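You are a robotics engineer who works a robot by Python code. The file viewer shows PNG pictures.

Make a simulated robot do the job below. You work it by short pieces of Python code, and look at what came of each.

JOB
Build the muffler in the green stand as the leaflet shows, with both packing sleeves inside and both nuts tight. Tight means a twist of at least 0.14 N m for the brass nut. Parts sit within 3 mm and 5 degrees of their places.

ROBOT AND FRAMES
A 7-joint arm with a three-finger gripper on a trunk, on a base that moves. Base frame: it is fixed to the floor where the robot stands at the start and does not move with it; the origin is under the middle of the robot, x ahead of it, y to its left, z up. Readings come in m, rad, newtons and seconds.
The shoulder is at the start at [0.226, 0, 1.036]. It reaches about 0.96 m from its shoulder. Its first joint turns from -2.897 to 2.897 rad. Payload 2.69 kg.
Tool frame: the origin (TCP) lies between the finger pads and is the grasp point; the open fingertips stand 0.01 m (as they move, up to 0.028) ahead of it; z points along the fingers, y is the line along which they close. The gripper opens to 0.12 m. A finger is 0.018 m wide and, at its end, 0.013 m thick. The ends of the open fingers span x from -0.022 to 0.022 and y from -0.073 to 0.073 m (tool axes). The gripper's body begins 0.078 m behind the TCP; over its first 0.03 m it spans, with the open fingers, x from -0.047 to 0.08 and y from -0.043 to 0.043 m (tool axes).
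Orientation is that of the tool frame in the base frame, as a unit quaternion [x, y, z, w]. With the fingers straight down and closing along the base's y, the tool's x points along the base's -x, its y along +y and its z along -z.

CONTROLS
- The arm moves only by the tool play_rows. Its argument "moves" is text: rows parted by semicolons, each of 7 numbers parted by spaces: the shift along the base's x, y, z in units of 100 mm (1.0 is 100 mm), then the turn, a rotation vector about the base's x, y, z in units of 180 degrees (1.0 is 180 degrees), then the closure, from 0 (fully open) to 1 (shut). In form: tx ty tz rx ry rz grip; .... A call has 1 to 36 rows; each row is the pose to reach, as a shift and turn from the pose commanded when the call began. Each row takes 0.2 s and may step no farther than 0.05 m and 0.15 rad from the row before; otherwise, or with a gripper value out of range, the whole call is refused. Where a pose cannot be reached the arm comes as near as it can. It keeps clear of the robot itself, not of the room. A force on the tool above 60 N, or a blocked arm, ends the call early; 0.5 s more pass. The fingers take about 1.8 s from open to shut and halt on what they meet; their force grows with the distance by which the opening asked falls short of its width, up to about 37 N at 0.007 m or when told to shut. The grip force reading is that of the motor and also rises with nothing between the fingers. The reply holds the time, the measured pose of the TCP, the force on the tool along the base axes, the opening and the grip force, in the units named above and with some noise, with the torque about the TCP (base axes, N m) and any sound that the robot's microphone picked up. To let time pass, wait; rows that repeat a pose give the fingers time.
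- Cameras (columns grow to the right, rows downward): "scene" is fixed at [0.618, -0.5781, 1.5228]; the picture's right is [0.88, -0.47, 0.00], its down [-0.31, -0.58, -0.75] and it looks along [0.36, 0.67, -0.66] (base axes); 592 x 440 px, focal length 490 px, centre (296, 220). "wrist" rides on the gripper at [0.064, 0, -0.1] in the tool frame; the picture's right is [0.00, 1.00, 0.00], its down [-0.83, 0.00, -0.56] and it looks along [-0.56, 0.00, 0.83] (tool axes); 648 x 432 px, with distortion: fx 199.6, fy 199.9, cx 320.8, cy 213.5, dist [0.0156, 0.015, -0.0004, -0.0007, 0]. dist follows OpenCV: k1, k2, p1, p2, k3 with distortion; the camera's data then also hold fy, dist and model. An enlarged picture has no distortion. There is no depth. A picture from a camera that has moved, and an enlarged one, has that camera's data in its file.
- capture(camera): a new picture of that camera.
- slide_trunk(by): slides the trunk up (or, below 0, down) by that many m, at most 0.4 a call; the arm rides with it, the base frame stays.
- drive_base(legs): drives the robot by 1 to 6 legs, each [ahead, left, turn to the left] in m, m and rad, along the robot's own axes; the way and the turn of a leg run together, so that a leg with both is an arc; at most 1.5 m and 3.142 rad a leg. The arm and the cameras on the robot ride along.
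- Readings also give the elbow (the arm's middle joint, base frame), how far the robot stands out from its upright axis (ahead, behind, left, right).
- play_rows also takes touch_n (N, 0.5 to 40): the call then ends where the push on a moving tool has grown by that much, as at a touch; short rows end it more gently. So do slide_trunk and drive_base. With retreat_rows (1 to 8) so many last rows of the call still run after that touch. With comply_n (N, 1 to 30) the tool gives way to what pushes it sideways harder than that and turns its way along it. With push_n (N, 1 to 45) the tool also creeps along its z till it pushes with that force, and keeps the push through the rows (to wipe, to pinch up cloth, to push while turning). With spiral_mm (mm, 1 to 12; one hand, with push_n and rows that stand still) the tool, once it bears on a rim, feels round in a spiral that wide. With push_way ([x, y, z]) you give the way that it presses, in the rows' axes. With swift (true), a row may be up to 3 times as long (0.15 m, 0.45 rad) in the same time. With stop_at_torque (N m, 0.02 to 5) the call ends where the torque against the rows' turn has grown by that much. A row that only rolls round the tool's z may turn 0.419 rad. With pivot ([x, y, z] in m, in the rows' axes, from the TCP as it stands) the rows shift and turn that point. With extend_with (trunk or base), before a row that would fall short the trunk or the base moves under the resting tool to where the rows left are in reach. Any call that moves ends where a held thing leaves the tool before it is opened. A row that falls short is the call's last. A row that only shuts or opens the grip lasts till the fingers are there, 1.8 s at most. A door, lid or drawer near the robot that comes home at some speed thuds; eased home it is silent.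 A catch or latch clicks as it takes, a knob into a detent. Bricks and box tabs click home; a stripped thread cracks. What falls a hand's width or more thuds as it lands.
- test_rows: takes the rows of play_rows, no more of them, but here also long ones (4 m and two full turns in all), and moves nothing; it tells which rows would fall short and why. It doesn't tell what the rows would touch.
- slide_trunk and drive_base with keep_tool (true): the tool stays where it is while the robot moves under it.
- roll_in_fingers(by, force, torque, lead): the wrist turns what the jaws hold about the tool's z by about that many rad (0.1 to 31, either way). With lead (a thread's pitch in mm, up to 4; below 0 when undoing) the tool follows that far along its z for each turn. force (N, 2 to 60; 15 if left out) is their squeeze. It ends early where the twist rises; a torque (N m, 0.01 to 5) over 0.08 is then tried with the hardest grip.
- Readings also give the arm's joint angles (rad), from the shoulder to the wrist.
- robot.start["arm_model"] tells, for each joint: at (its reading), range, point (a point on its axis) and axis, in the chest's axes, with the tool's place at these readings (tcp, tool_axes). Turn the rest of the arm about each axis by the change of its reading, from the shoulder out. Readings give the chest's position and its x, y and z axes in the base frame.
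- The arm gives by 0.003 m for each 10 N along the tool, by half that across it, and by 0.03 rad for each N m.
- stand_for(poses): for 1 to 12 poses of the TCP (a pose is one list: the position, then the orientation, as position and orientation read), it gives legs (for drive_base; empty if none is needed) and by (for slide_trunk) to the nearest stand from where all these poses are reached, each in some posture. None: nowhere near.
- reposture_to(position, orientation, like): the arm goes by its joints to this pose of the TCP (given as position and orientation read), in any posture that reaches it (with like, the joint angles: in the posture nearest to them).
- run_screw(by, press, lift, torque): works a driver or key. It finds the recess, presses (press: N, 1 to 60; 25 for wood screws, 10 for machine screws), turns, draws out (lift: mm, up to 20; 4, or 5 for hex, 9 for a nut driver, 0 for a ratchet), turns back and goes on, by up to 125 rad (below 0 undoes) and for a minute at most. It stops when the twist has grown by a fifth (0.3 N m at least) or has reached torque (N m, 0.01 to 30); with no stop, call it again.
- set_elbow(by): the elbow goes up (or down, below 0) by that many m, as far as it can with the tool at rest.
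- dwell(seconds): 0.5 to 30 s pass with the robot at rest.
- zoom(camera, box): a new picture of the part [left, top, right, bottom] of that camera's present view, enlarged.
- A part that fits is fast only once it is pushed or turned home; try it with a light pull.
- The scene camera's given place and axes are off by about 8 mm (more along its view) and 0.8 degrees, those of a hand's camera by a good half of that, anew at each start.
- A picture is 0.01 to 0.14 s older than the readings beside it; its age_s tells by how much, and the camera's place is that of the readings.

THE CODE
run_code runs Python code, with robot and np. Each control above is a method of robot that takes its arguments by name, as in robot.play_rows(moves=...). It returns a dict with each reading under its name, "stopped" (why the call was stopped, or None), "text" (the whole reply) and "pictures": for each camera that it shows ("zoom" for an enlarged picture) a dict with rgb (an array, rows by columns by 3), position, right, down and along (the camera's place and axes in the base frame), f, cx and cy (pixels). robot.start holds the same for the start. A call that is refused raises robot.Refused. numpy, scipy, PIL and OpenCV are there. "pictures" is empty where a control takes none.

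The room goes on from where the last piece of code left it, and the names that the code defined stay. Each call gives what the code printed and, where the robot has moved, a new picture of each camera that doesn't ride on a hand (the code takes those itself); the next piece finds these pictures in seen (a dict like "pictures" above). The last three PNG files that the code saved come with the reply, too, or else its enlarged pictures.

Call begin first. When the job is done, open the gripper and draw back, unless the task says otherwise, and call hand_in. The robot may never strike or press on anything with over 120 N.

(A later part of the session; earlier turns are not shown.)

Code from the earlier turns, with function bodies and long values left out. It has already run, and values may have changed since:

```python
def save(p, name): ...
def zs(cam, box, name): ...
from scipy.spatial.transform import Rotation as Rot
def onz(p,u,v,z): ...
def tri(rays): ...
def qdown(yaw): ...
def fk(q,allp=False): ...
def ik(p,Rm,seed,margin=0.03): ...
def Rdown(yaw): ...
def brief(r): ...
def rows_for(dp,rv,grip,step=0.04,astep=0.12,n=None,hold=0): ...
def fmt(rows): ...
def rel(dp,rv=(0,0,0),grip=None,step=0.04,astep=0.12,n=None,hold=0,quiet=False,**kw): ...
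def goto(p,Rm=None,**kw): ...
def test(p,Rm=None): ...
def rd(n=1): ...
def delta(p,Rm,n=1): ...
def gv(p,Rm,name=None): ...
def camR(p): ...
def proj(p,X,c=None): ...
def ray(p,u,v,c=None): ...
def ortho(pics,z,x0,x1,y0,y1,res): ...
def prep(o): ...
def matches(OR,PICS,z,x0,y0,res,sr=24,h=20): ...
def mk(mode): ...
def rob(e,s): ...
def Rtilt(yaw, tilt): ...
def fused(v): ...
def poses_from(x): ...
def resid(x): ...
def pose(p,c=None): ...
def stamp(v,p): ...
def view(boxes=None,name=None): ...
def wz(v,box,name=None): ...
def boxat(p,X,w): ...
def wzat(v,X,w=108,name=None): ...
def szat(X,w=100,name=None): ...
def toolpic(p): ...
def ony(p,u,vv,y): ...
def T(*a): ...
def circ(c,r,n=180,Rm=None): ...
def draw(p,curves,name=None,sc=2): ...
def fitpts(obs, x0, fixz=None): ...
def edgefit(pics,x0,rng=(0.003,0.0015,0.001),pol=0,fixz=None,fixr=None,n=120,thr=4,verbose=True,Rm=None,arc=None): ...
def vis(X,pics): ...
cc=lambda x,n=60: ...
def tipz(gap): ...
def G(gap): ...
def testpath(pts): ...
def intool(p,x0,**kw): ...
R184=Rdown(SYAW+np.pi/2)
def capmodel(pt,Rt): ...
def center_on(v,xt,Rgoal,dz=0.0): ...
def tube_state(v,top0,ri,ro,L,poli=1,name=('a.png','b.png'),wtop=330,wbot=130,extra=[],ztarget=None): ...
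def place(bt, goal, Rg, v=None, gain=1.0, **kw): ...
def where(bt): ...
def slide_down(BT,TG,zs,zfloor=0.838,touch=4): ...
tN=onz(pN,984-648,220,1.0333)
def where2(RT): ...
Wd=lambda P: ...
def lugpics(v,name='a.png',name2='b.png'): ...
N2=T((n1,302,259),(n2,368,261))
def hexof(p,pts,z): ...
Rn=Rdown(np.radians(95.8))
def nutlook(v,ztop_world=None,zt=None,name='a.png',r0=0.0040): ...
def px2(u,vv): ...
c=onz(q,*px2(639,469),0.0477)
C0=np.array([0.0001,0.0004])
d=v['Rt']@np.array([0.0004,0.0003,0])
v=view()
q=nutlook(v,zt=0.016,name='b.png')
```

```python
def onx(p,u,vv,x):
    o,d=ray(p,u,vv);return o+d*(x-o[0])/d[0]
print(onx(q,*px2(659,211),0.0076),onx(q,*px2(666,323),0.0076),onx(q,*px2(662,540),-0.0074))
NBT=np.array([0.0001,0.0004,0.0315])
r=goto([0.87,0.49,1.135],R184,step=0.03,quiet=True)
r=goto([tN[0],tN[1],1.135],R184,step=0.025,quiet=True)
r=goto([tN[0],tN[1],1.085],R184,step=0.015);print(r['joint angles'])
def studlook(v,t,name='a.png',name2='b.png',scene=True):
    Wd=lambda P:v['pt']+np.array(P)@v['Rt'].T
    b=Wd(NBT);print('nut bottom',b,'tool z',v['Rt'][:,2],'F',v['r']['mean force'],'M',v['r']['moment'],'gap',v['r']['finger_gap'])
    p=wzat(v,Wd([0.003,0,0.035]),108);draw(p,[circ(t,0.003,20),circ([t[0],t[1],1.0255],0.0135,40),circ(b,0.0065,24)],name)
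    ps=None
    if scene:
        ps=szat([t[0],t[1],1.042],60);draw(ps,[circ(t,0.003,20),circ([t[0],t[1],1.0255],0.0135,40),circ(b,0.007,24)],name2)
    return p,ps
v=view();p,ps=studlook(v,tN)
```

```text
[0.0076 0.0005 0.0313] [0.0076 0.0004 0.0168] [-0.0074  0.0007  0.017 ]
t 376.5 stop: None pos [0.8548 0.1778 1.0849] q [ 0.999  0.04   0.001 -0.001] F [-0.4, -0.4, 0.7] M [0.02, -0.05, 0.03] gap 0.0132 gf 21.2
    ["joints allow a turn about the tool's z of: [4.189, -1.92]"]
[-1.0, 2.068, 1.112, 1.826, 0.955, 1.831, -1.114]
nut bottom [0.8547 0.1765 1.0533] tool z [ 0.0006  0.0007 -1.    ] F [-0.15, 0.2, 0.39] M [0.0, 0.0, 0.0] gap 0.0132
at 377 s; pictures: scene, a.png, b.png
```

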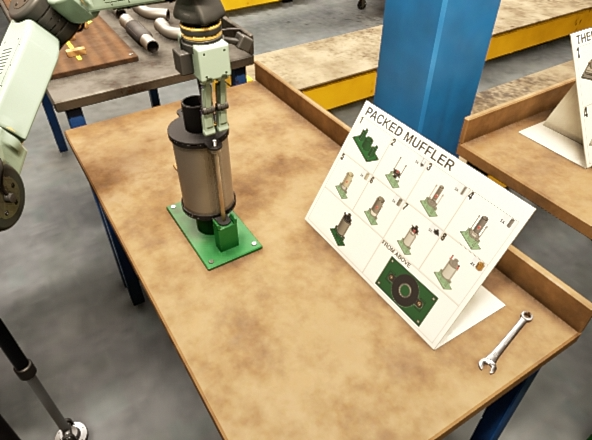

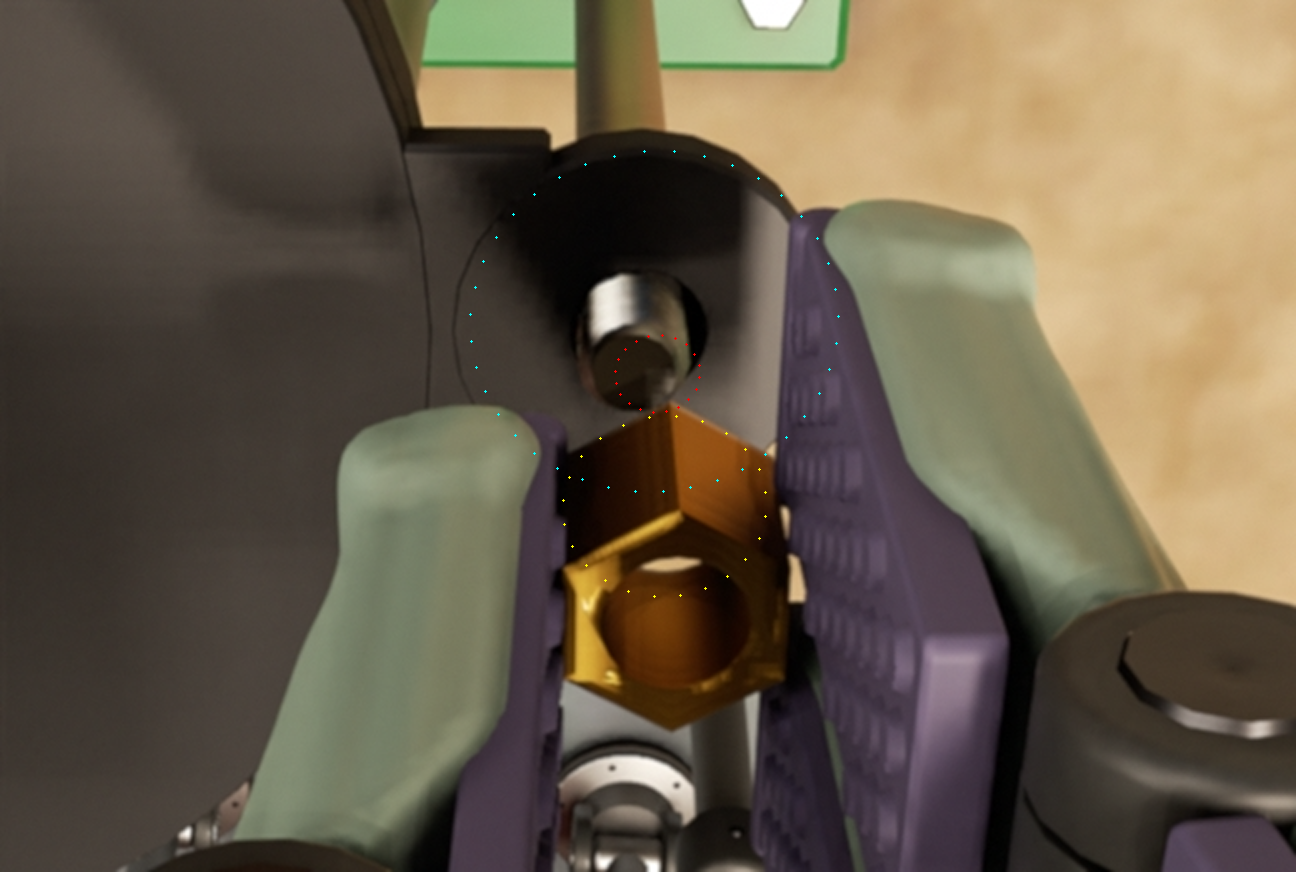

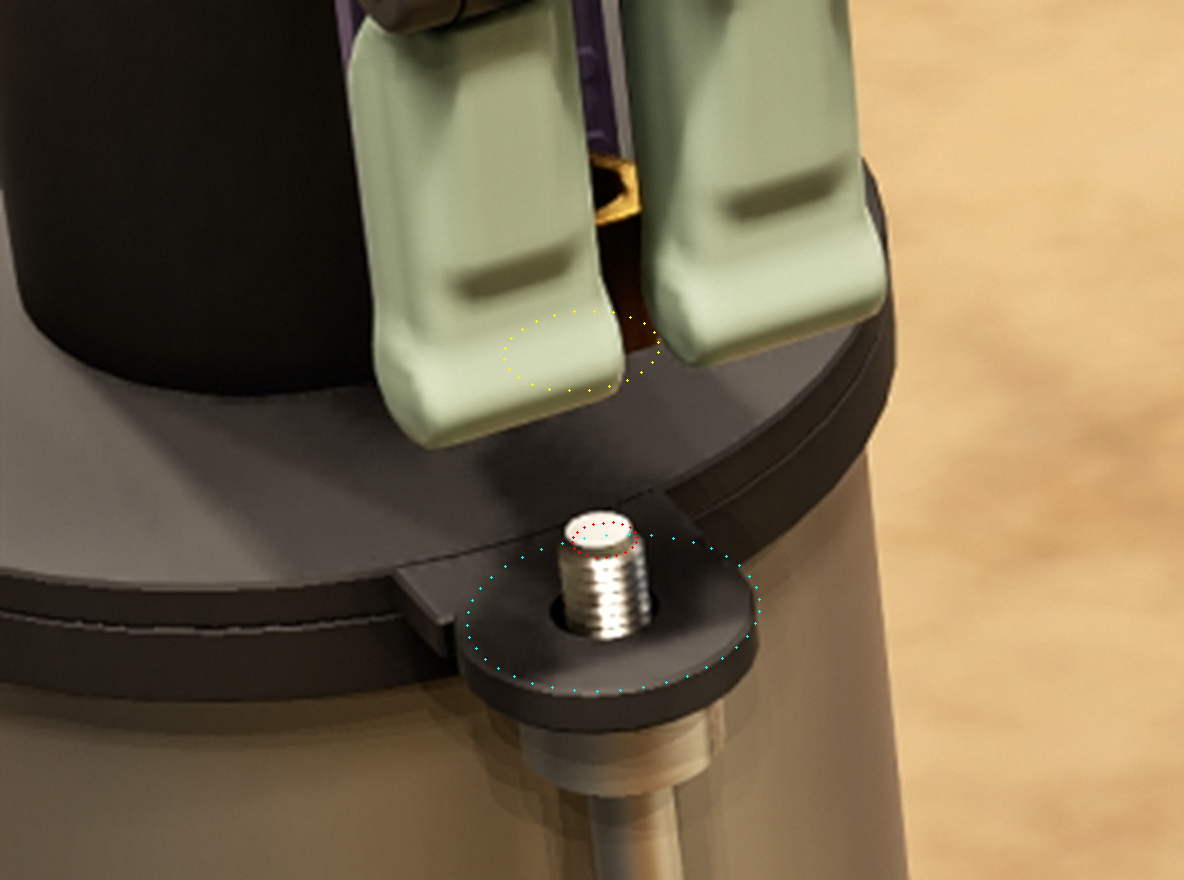

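```python
sN=onz(p,*px2(634,372),1.0335);print(sN)
lugN=edgefit([p],[0.8543,0.1775,1.0255,0.0138],(0.0012,0.0006),fixz=1.0255,arc=(0.9,2.2),fixr=0.0138)
rodpx=onz(p,*px2(618,100),1.0)  
b=v['pt']+v['Rt']@NBT
r=rel([sN[0]-b[0],sN[1]-b[1],0],n=1,hold=1,quiet=True)
v=view();p,ps=studlook(v,sN,name='c.png',scene=False)
r=rel([0,0,-0.017],step=0.002,touch_n=3,quiet=True)
v=view();p,ps=studlook(v,sN)
```

```text
[0.8548 0.178  1.0335]
[0.8544 0.1773 1.0255 0.0138] n 94 med 0.13
nut bottom [0.8539 0.1776 1.0535] tool z [ 0.0006  0.0018 -1.    ] F [0.37, -0.06, -0.25] M [0.03, -0.01, -0.01] gap 0.0132
nut bottom [0.8542 0.1782 1.0365] tool z [ 0.0021  0.0006 -1.    ] F [0.25, 0.1, -0.36] M [-0.04, -0.04, 0.0] gap 0.0132
at 381 s; pictures: scene, c.png, a.png, b.png
```

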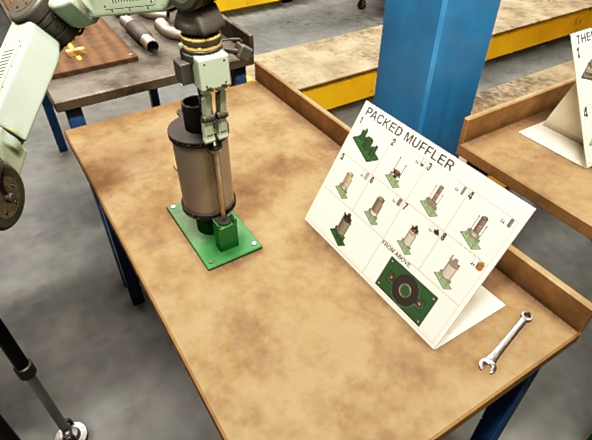

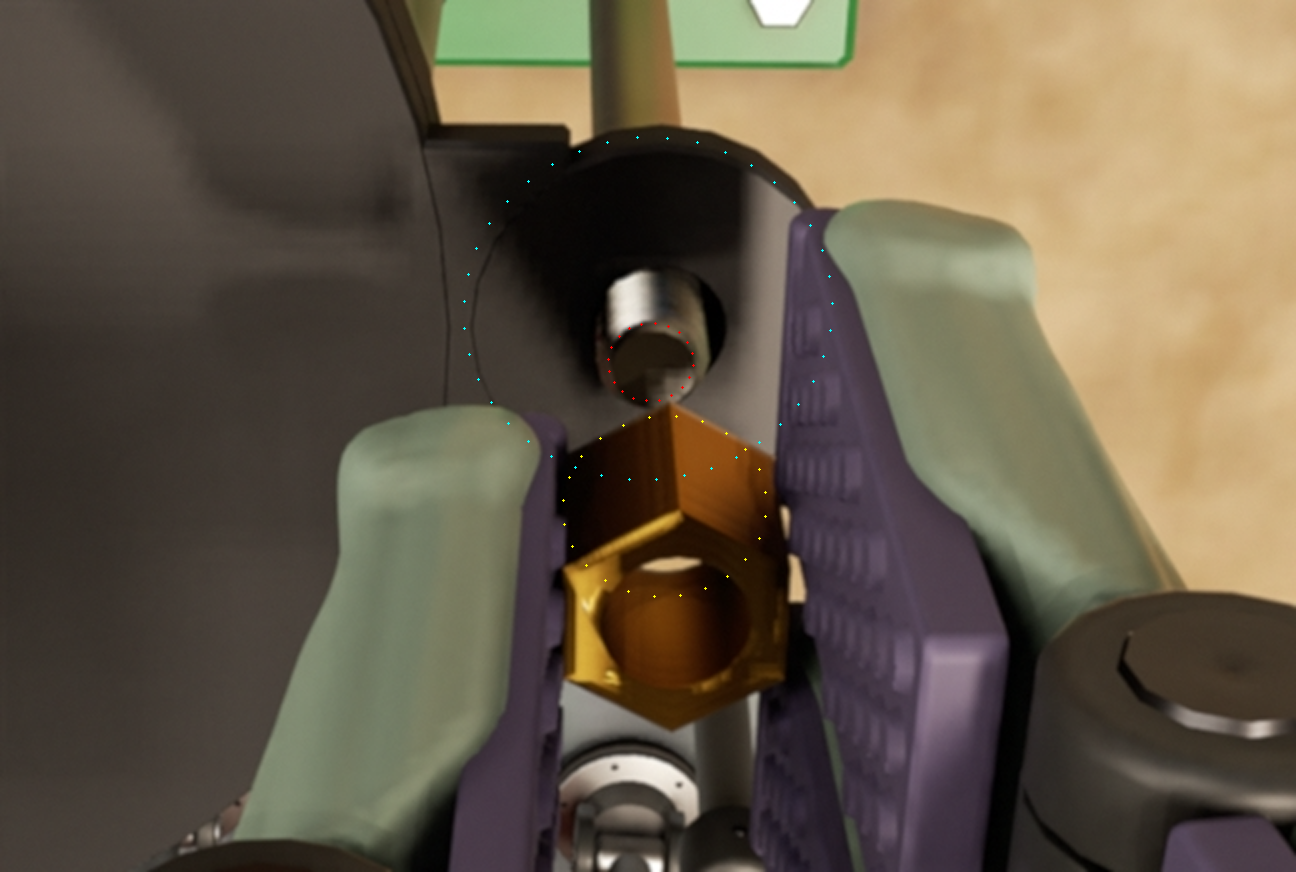

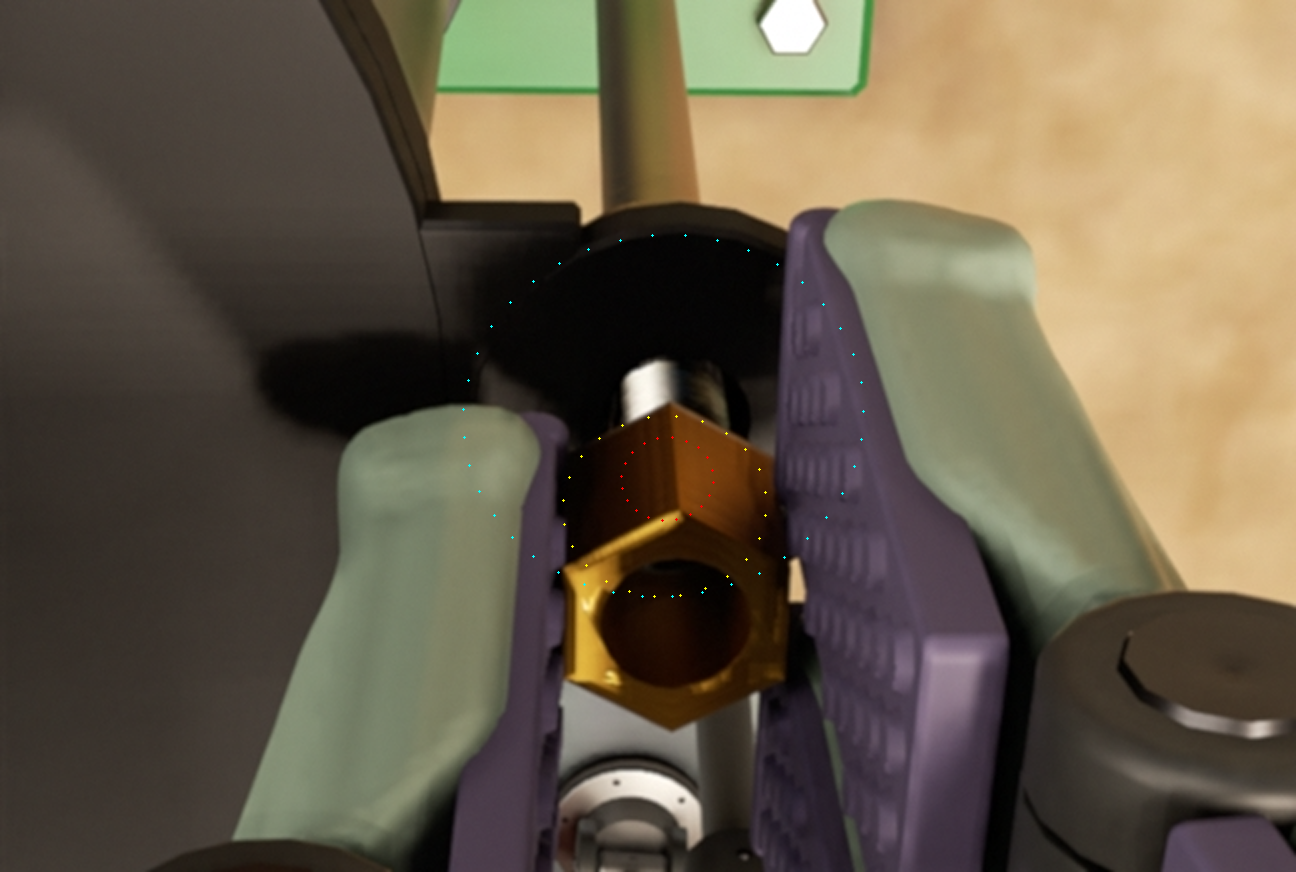

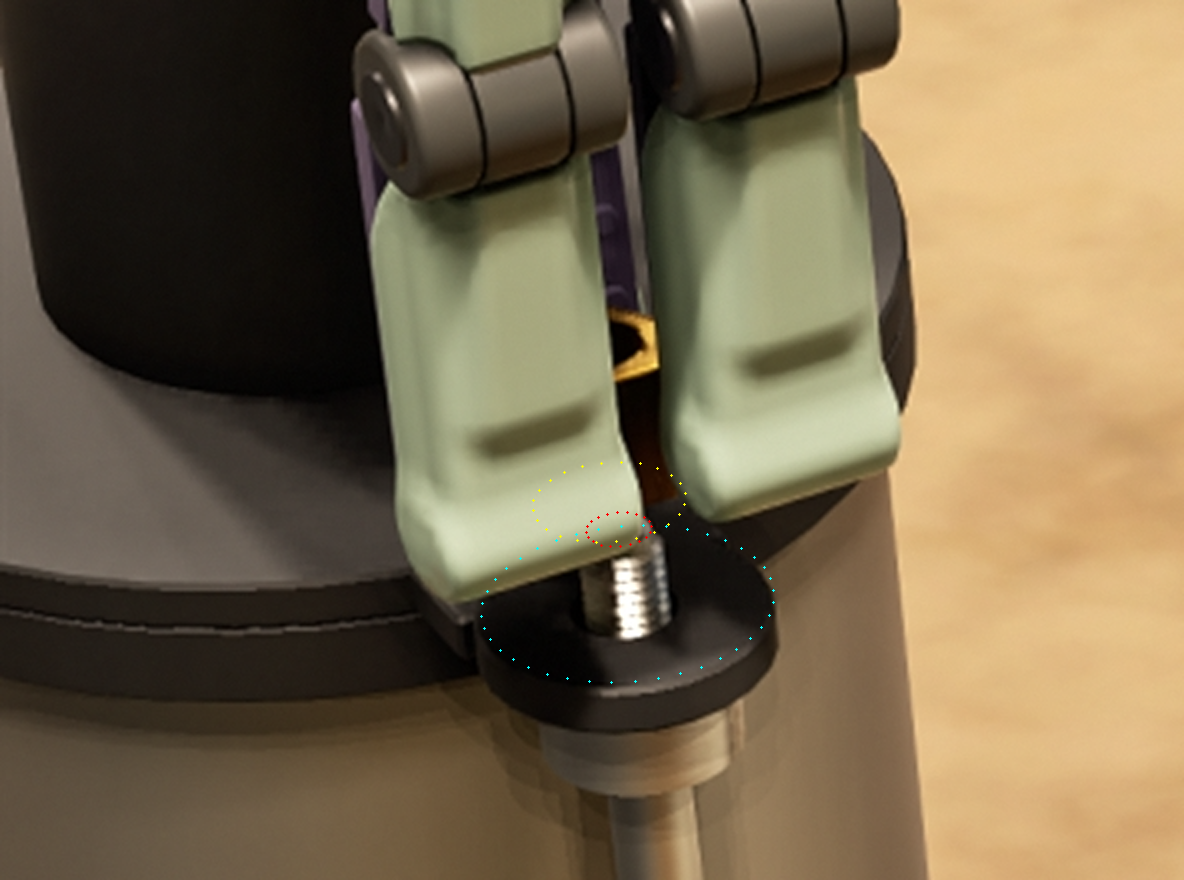

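```python
r=rel([0.0006,-0.0007,0],n=1,hold=1,quiet=True)
r=rel([0,0,-0.008],step=0.0005,touch_n=3)
v=view();p,ps=studlook(v,sN)
```

```text
t 384.8 stop: stopped in row 15: the force on the tool changed by as much as was asked; the commanded pose now lies on the row's line, as far along as the tool got pos [0.854  0.1774 1.0605] q [0.999 0.039 0.    0.   ] F [-1.4, -0.4, -0.9] M [0.02, 0.04, -0.03] gap 0.0132 gf 21.4
    ["joints allow a turn about the tool's z of: [4.189, -1.92]", "stopped in row 15: the force on the tool changed by as much as was asked; the commanded pose now lies on the row's line, as far along as the tool got"]
nut bottom [0.8546 0.1768 1.0293] tool z [-0.0014  0.0025 -1.    ] F [-1.53, 0.24, -0.64] M [0.0, 0.1, 0.02] gap 0.0132
at 385 s; pictures: scene, a.png, b.png
```

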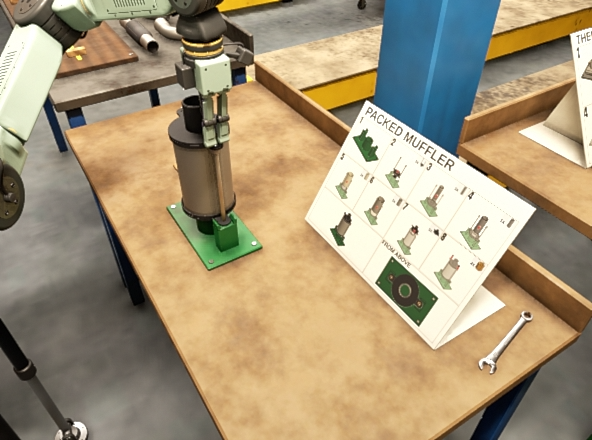

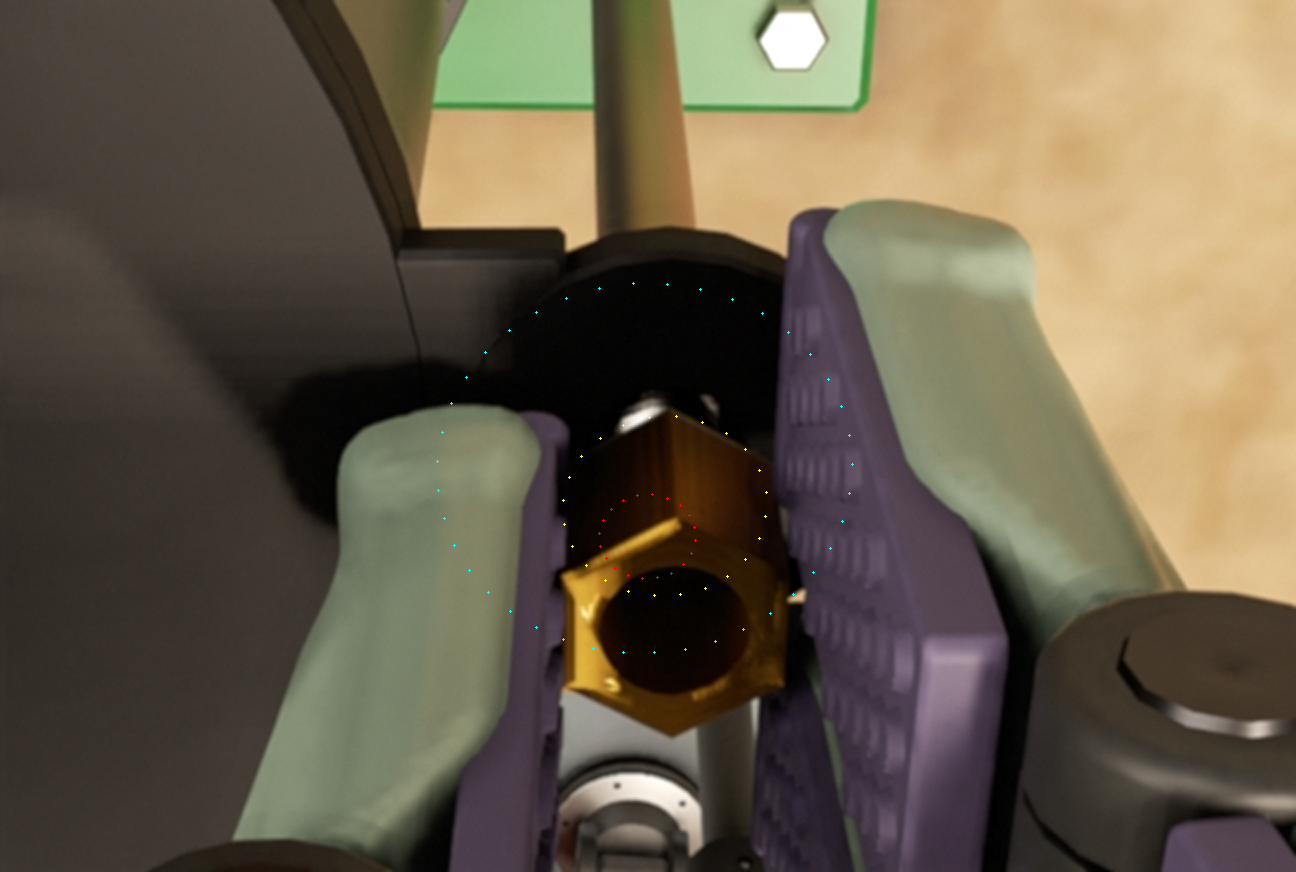

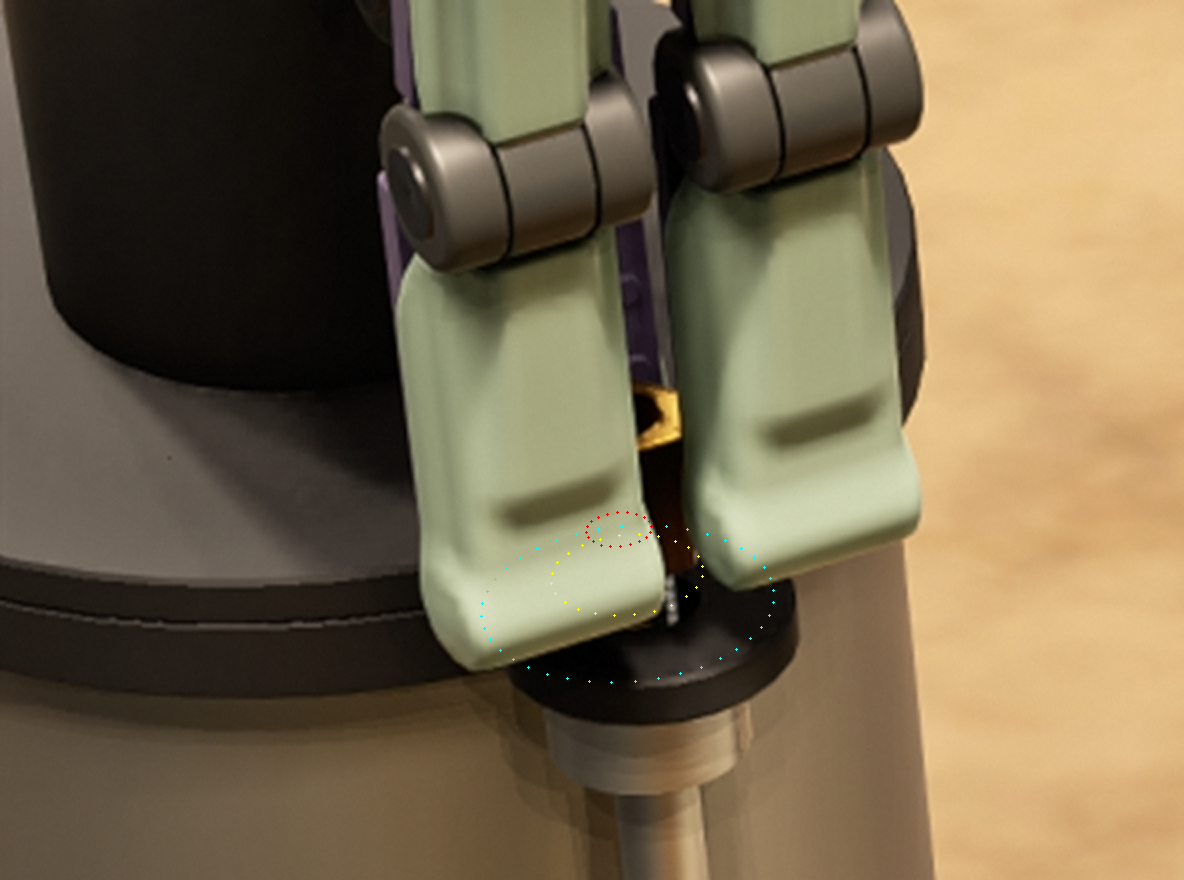

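```python
r=rel([-0.0004,0,-0.001],n=1,hold=3)
def turn(ang,lead=0.00125,dz=0,astep=0.2,**kw):
    n=int(np.ceil(abs(ang)/astep))
    return rel([0,0,-lead*ang/(2*np.pi)+dz],[0,0,-ang],n=n,**kw)
r=turn(1.57,stop_at_torque=0.1)
v=view();p,ps=studlook(v,sN)
```

```text
t 386.1 stop: None pos [0.8538 0.1774 1.0605] q [ 0.999  0.04   0.001 -0.001] F [0.4, 2.4, 2.1] M [0.07, -0.01, -0.04] gap 0.0132 gf 21.7
    ['mean force: [-0.94, 2.73, 2.1]', "joints allow a turn about the tool's z of: [4.189, -1.92]"]
t 388.1 stop: None pos [0.8548 0.1786 1.06  ] q [ 0.733 -0.68   0.    -0.002] F [1.6, 1.8, 2.5] M [0.04, 0.02, -0.01] gap 0.0132 gf 21.7
    ["joints allow a turn about the tool's z of: [2.618, -3.491]"]
nut bottom [0.8543 0.1785 1.0287] tool z [ 0.0009  0.0012 -1.    ] F [0.64, 1.62, 3.37] M [-0.02, 0.02, 0.01] gap 0.0132
at 389 s; pictures: scene, a.png, b.png
```

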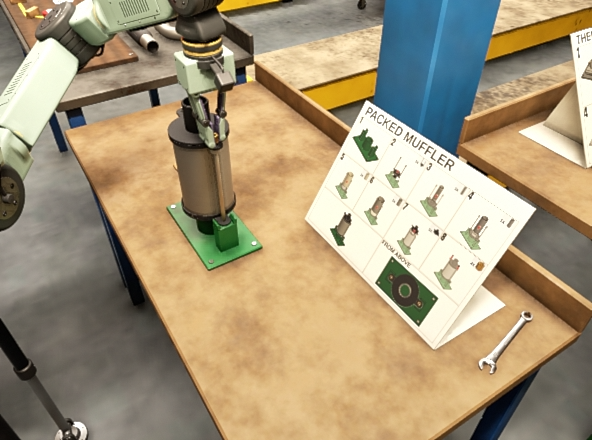

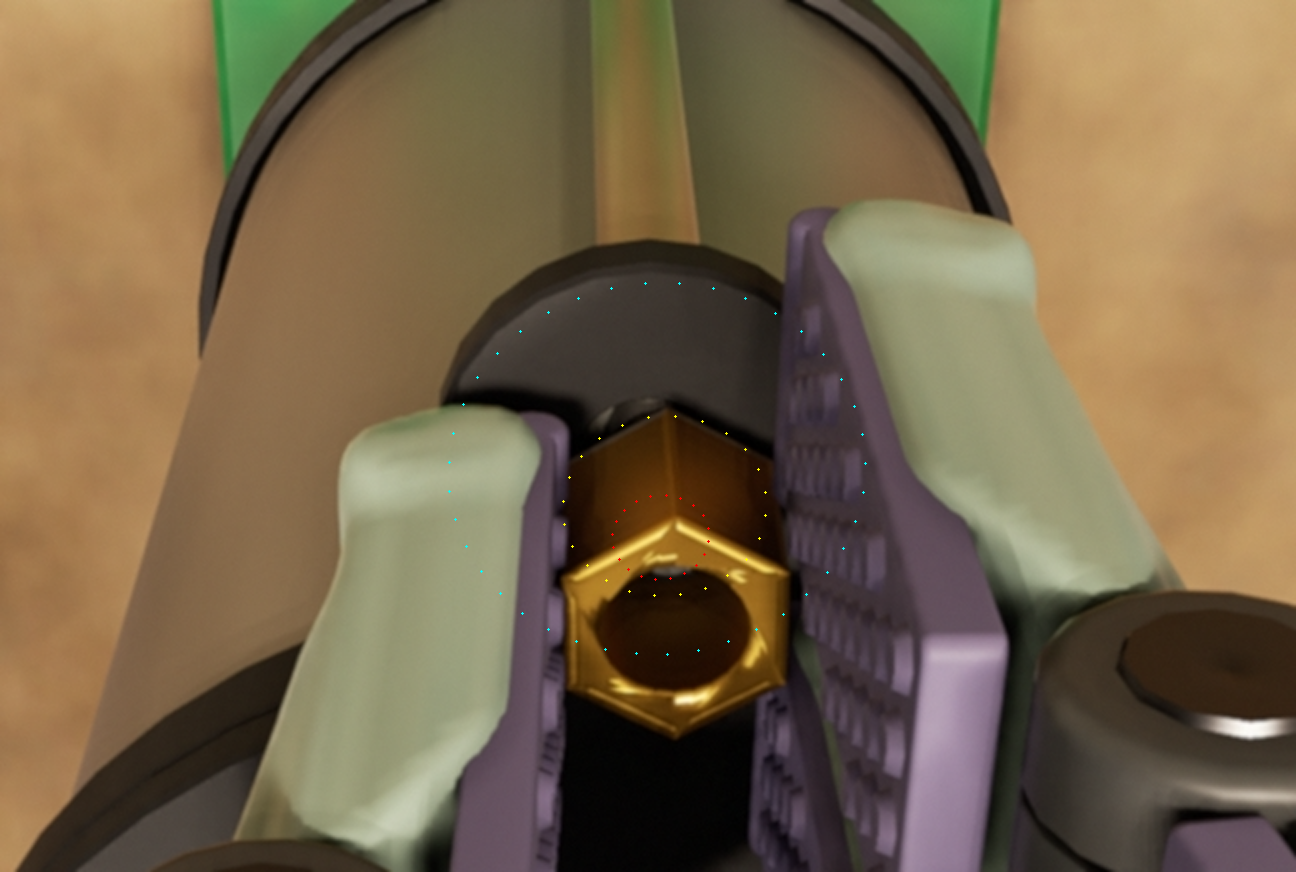

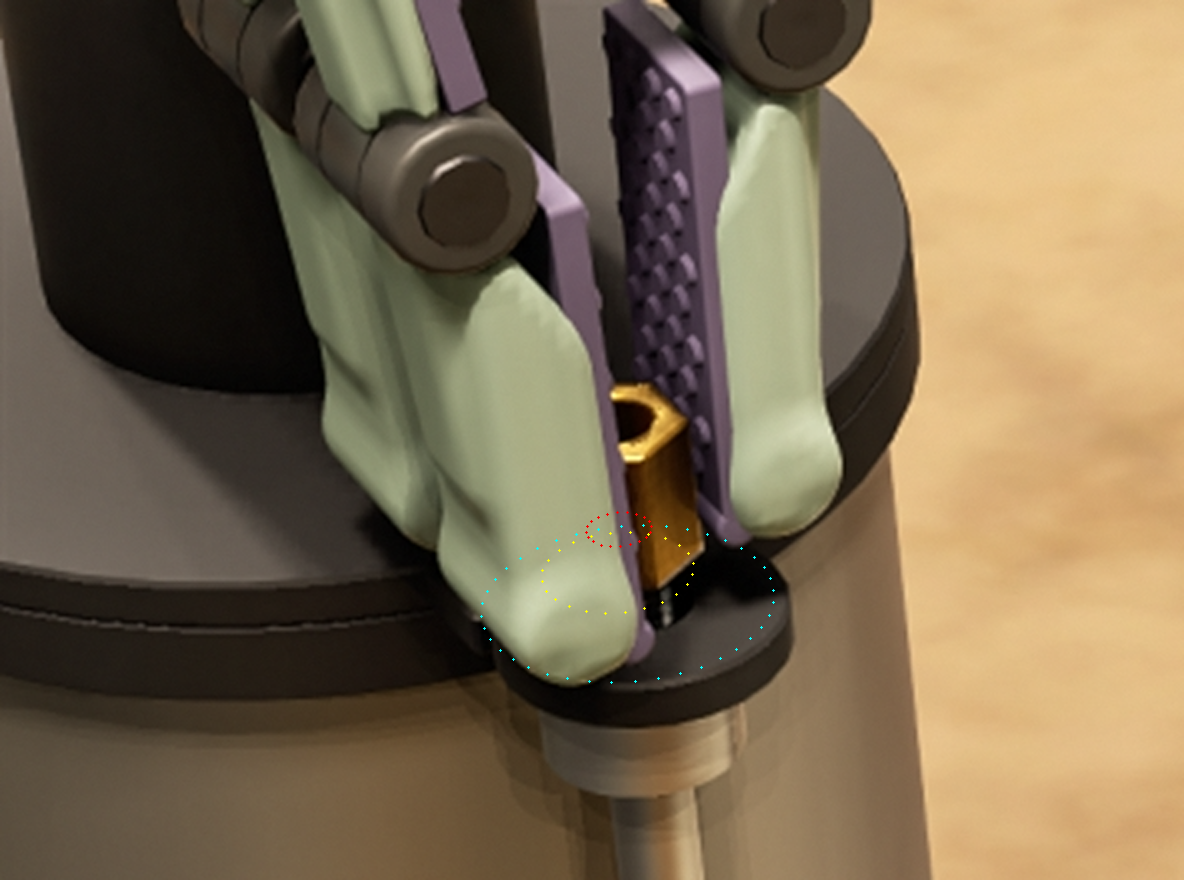

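```python
r=turn(2.2,stop_at_torque=0.1)
r=robot.dwell(seconds=0.5);brief(r)
r=rel([0,0,0.002],n=2,hold=3)
v=view();p,ps=studlook(v,sN)
```

```text
t 391.3 stop: None pos [0.8549 0.1765 1.0598] q [0.275 0.961 0.    0.001] F [1.7, 0.3, -0.7] M [0.0, 0.02, 0.02] gap 0.0132 gf 20.9
    ["joints allow a turn about the tool's z of: [0.349, -5.585]"]
t 391.8 stop: None pos [0.8549 0.1766 1.0598] q [0.274 0.962 0.    0.002] F [1.7, -0.4, 0.2] M [0.0, 0.02, -0.01] gap 0.0132 gf 21.1
    ['mean force: [1.5, -0.01, 0.54]']
t 392.8 stop: None pos [0.8544 0.1766 1.0598] q [0.274 0.962 0.001 0.002] F [1.6, -2.2, -2.4] M [-0.06, -0.06, -0.01] gap 0.0132 gf 21.6
    ['mean force: [1.72, -1.73, -2.59]', "joints allow a turn about the tool's z of: [0.349, -5.585]"]
nut bottom [0.8549 0.1769 1.0286] tool z [ 0.0039  0.0001 -1.    ] F [1.78, -1.82, -2.52] M [-0.04, -0.01, 0.0] gap 0.0132
at 393 s; pictures: scene, a.png, b.png
```

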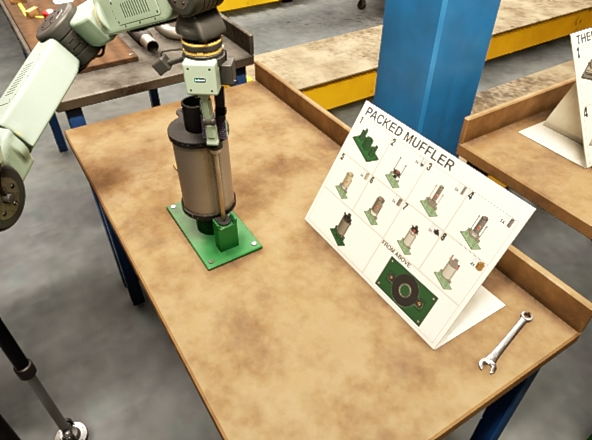

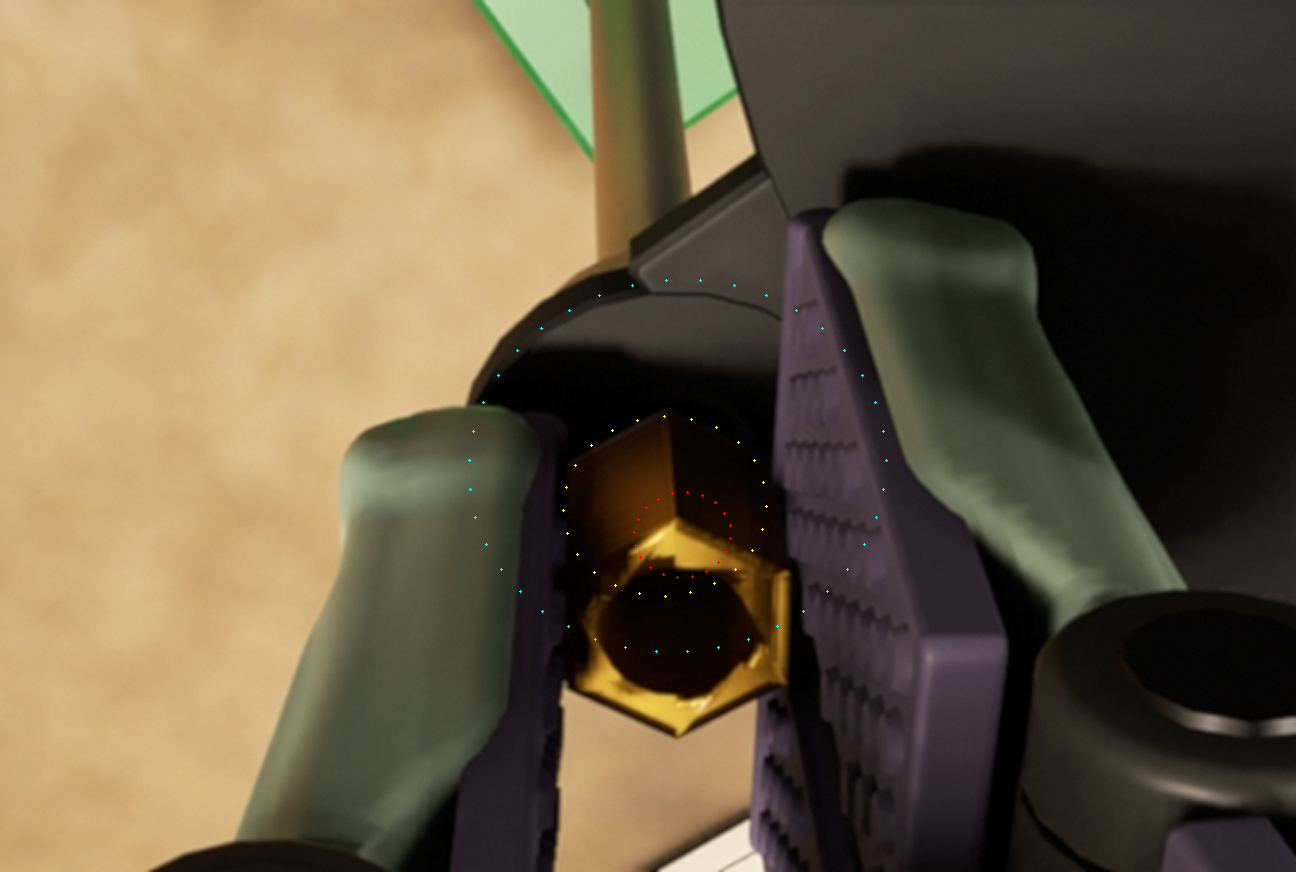

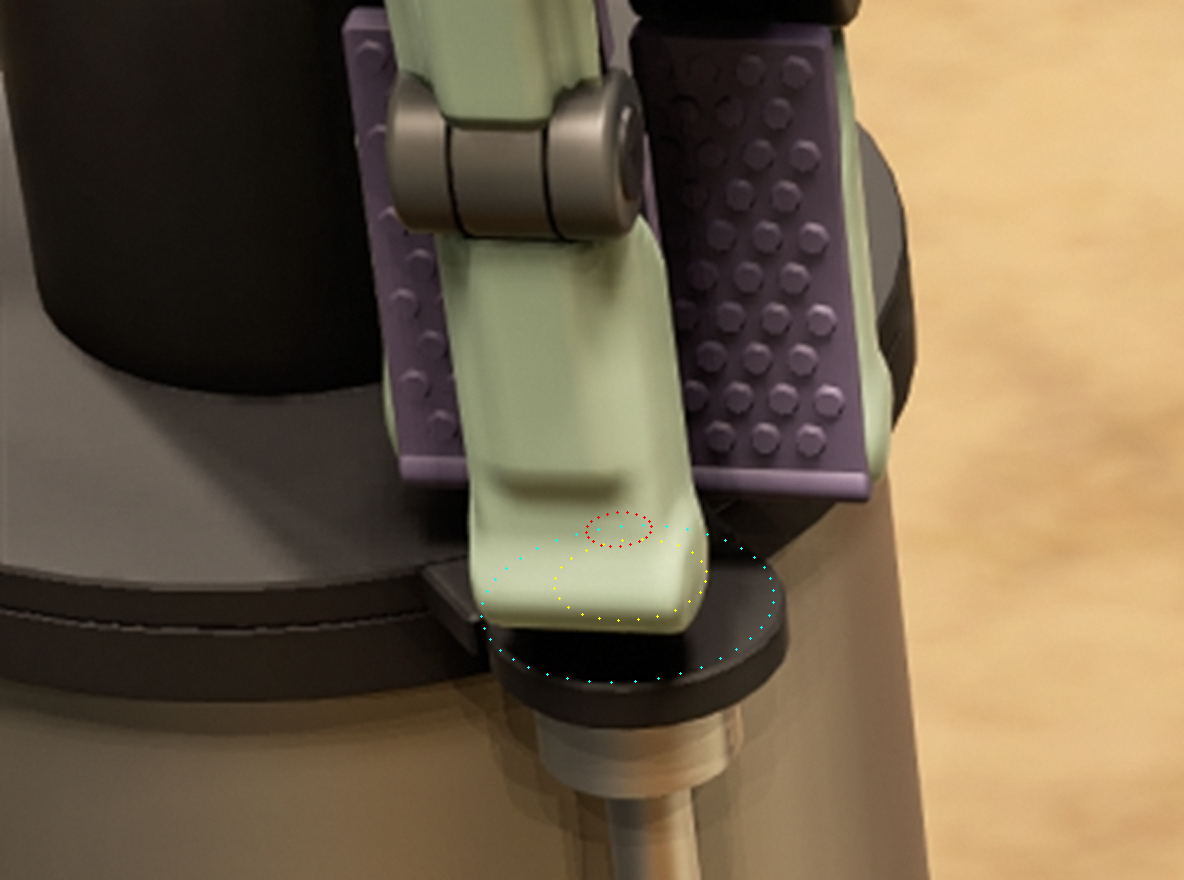

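```python
r=rel([0.0002,-0.0002,-0.001],n=1,hold=1,quiet=True)
r=rel([0,0,0],grip=G(0.024),n=1,hold=1)
r=rel([0,0,0],[0,0,np.radians(240)],n=14,hold=1)
v=view();print(v['pt'],v['Rt'][:,2],np.degrees(np.arctan2(-v['Rt'][1,0],-v['Rt'][0,0])));q=nutlook(v,zt=0.0165,name='a.png')
```

```text
t 394.6 stop: None pos [0.8538 0.1782 1.0591] q [0.274 0.962 0.    0.001] F [-0.9, 0.3, 0.0] M [0.01, 0.03, 0.0] gap 0.0242 gf 0.0
    ['mean force: [0.66, 0.03, -0.18]', "joints allow a turn about the tool's z of: [0.349, -5.585]"]
t 397.9 stop: None pos [0.8548 0.1776 1.0606] q [ 0.97   0.244 -0.001  0.   ] F [0.3, 0.3, -0.1] M [0.0, -0.02, 0.04] gap 0.0242 gf 0.1
    ["joints allow a turn about the tool's z of: [4.538, -1.396]"]
[0.855  0.1768 1.0602] [-0.0005 -0.0015 -1.    ] -151.71498711596823
zt 0.0165
at 398 s; pictures: scene, a.png
```

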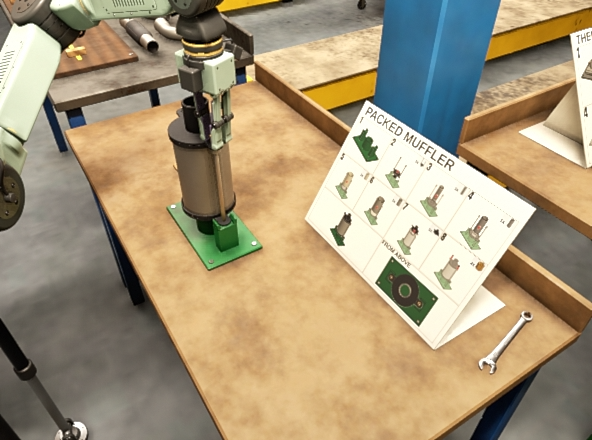

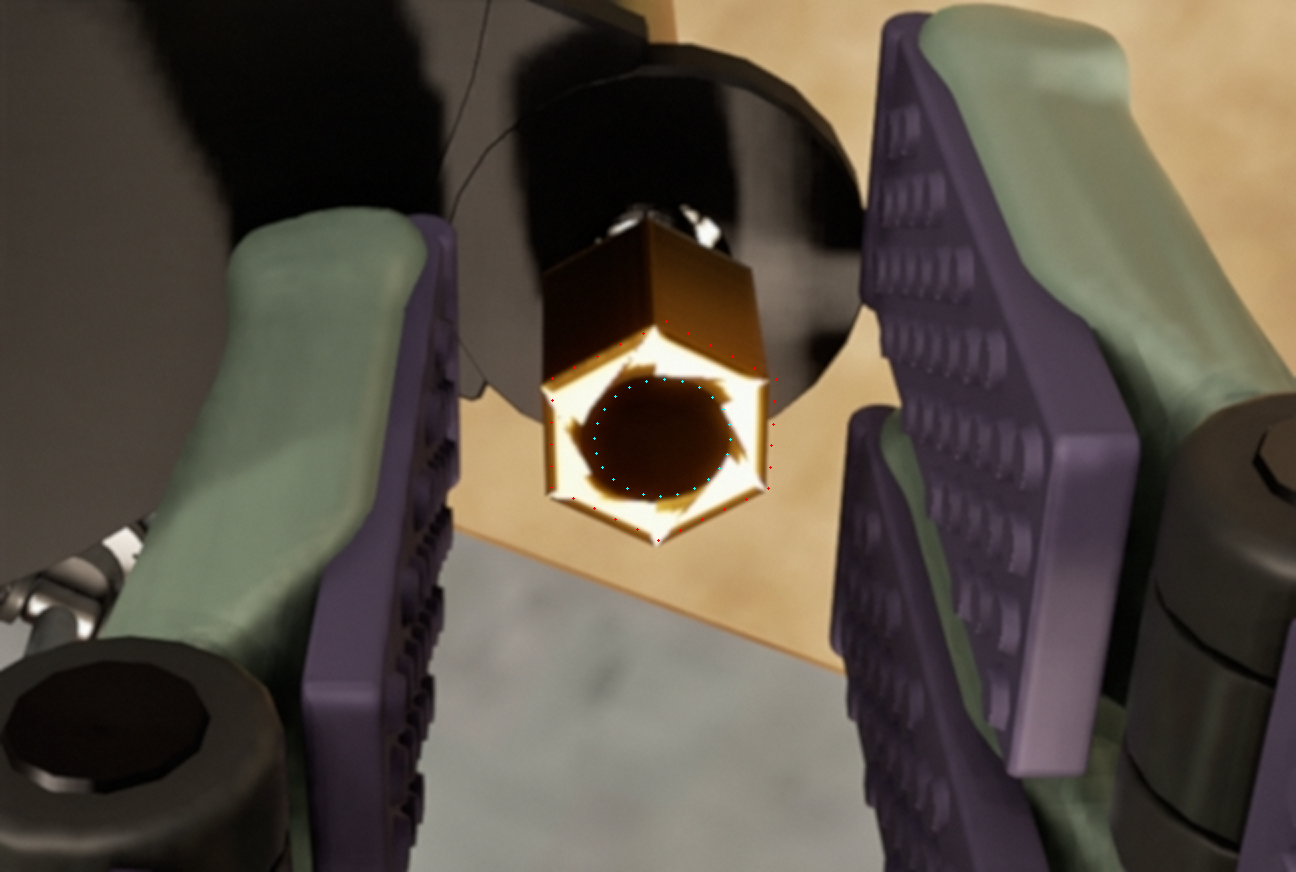

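```python
def yawof(r):
    M=Rot.from_quat(r['orientation']).as_matrix();return np.degrees(np.arctan2(-M[1,0],-M[0,0]))
def line(r): print('  yaw %.1f'%yawof(r),'pos',np.array(r['position']),'F',r.get('mean force',r['force']),'M',r['moment'],'gap',r['finger_gap'],r['grip_force'],'STOP' if r['stopped'] else '',[l for l in r['text'].split('\n') if 'sound' in l or 'hear' in l])
def stroke(total=np.radians(240),gap=0.009,tq=0.08):
    r=rel([0,0,0],grip=G(gap),n=1,hold=2,quiet=True);line(r)
    done=0
    for i in range(2):
        r=turn(total/2,astep=0.09,stop_at_torque=tq,quiet=True);line(r)
        if r['stopped']: return True
    return False
def back(ang=np.radians(240),dz=0):
    r=rel([0,0,0],grip=G(0.024),n=1,hold=1,quiet=True)
    r=rel([0,0,dz],[0,0,ang],n=int(np.ceil(ang/0.3)),hold=1,quiet=True);line(r)
st=stroke()
if not st:
    back();v=view();q=nutlook(v,zt=0.0165,name='a.png')
    st=stroke()
if not st:
    back();v=view();q=nutlook(v,zt=0.0165,name='b.png')
print(st)
```

```text
yaw -151.8 pos [0.8551 0.1781 1.0604] F [-1.12, 1.11, 0.0] M [-0.02, 0.05, 0.01] gap 0.0132 19.2  []
  yaw 88.4 pos [0.8542 0.179  1.0585] F [1.6, 2.5, 0.4] M [0.04, -0.03, 0.02] gap 0.0132 19.1  []
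  yaw -31.6 pos [0.855  0.1765 1.0595] F [-0.2, 0.0, -0.1] M [0.02, 0.01, 0.01] gap 0.0132 19.4  []
  yaw -151.6 pos [0.8546 0.1761 1.0596] F [-0.9, 0.9, 0.6] M [-0.01, 0.0, 0.01] gap 0.0245 0.2  []
zt 0.0165
  yaw -152.0 pos [0.8548 0.1767 1.0594] F [-0.87, 1.21, 0.12] M [0.04, 0.04, -0.01] gap 0.0131 18.8  []
  yaw 88.1 pos [0.8544 0.1787 1.0582] F [0.4, 3.3, 1.1] M [-0.01, -0.01, 0.0] gap 0.0131 18.9  []
  yaw -31.8 pos [0.8545 0.1768 1.0571] F [-0.1, 0.6, 0.6] M [0.0, 0.01, 0.01] gap 0.0131 18.7  []
  yaw -151.8 pos [0.854  0.1763 1.0569] F [-0.6, 0.0, -0.9] M [0.04, 0.0, -0.02] gap 0.0244 0.0  []
zt 0.0165
False
at 431 s; pictures: scene, a.png, b.png
```

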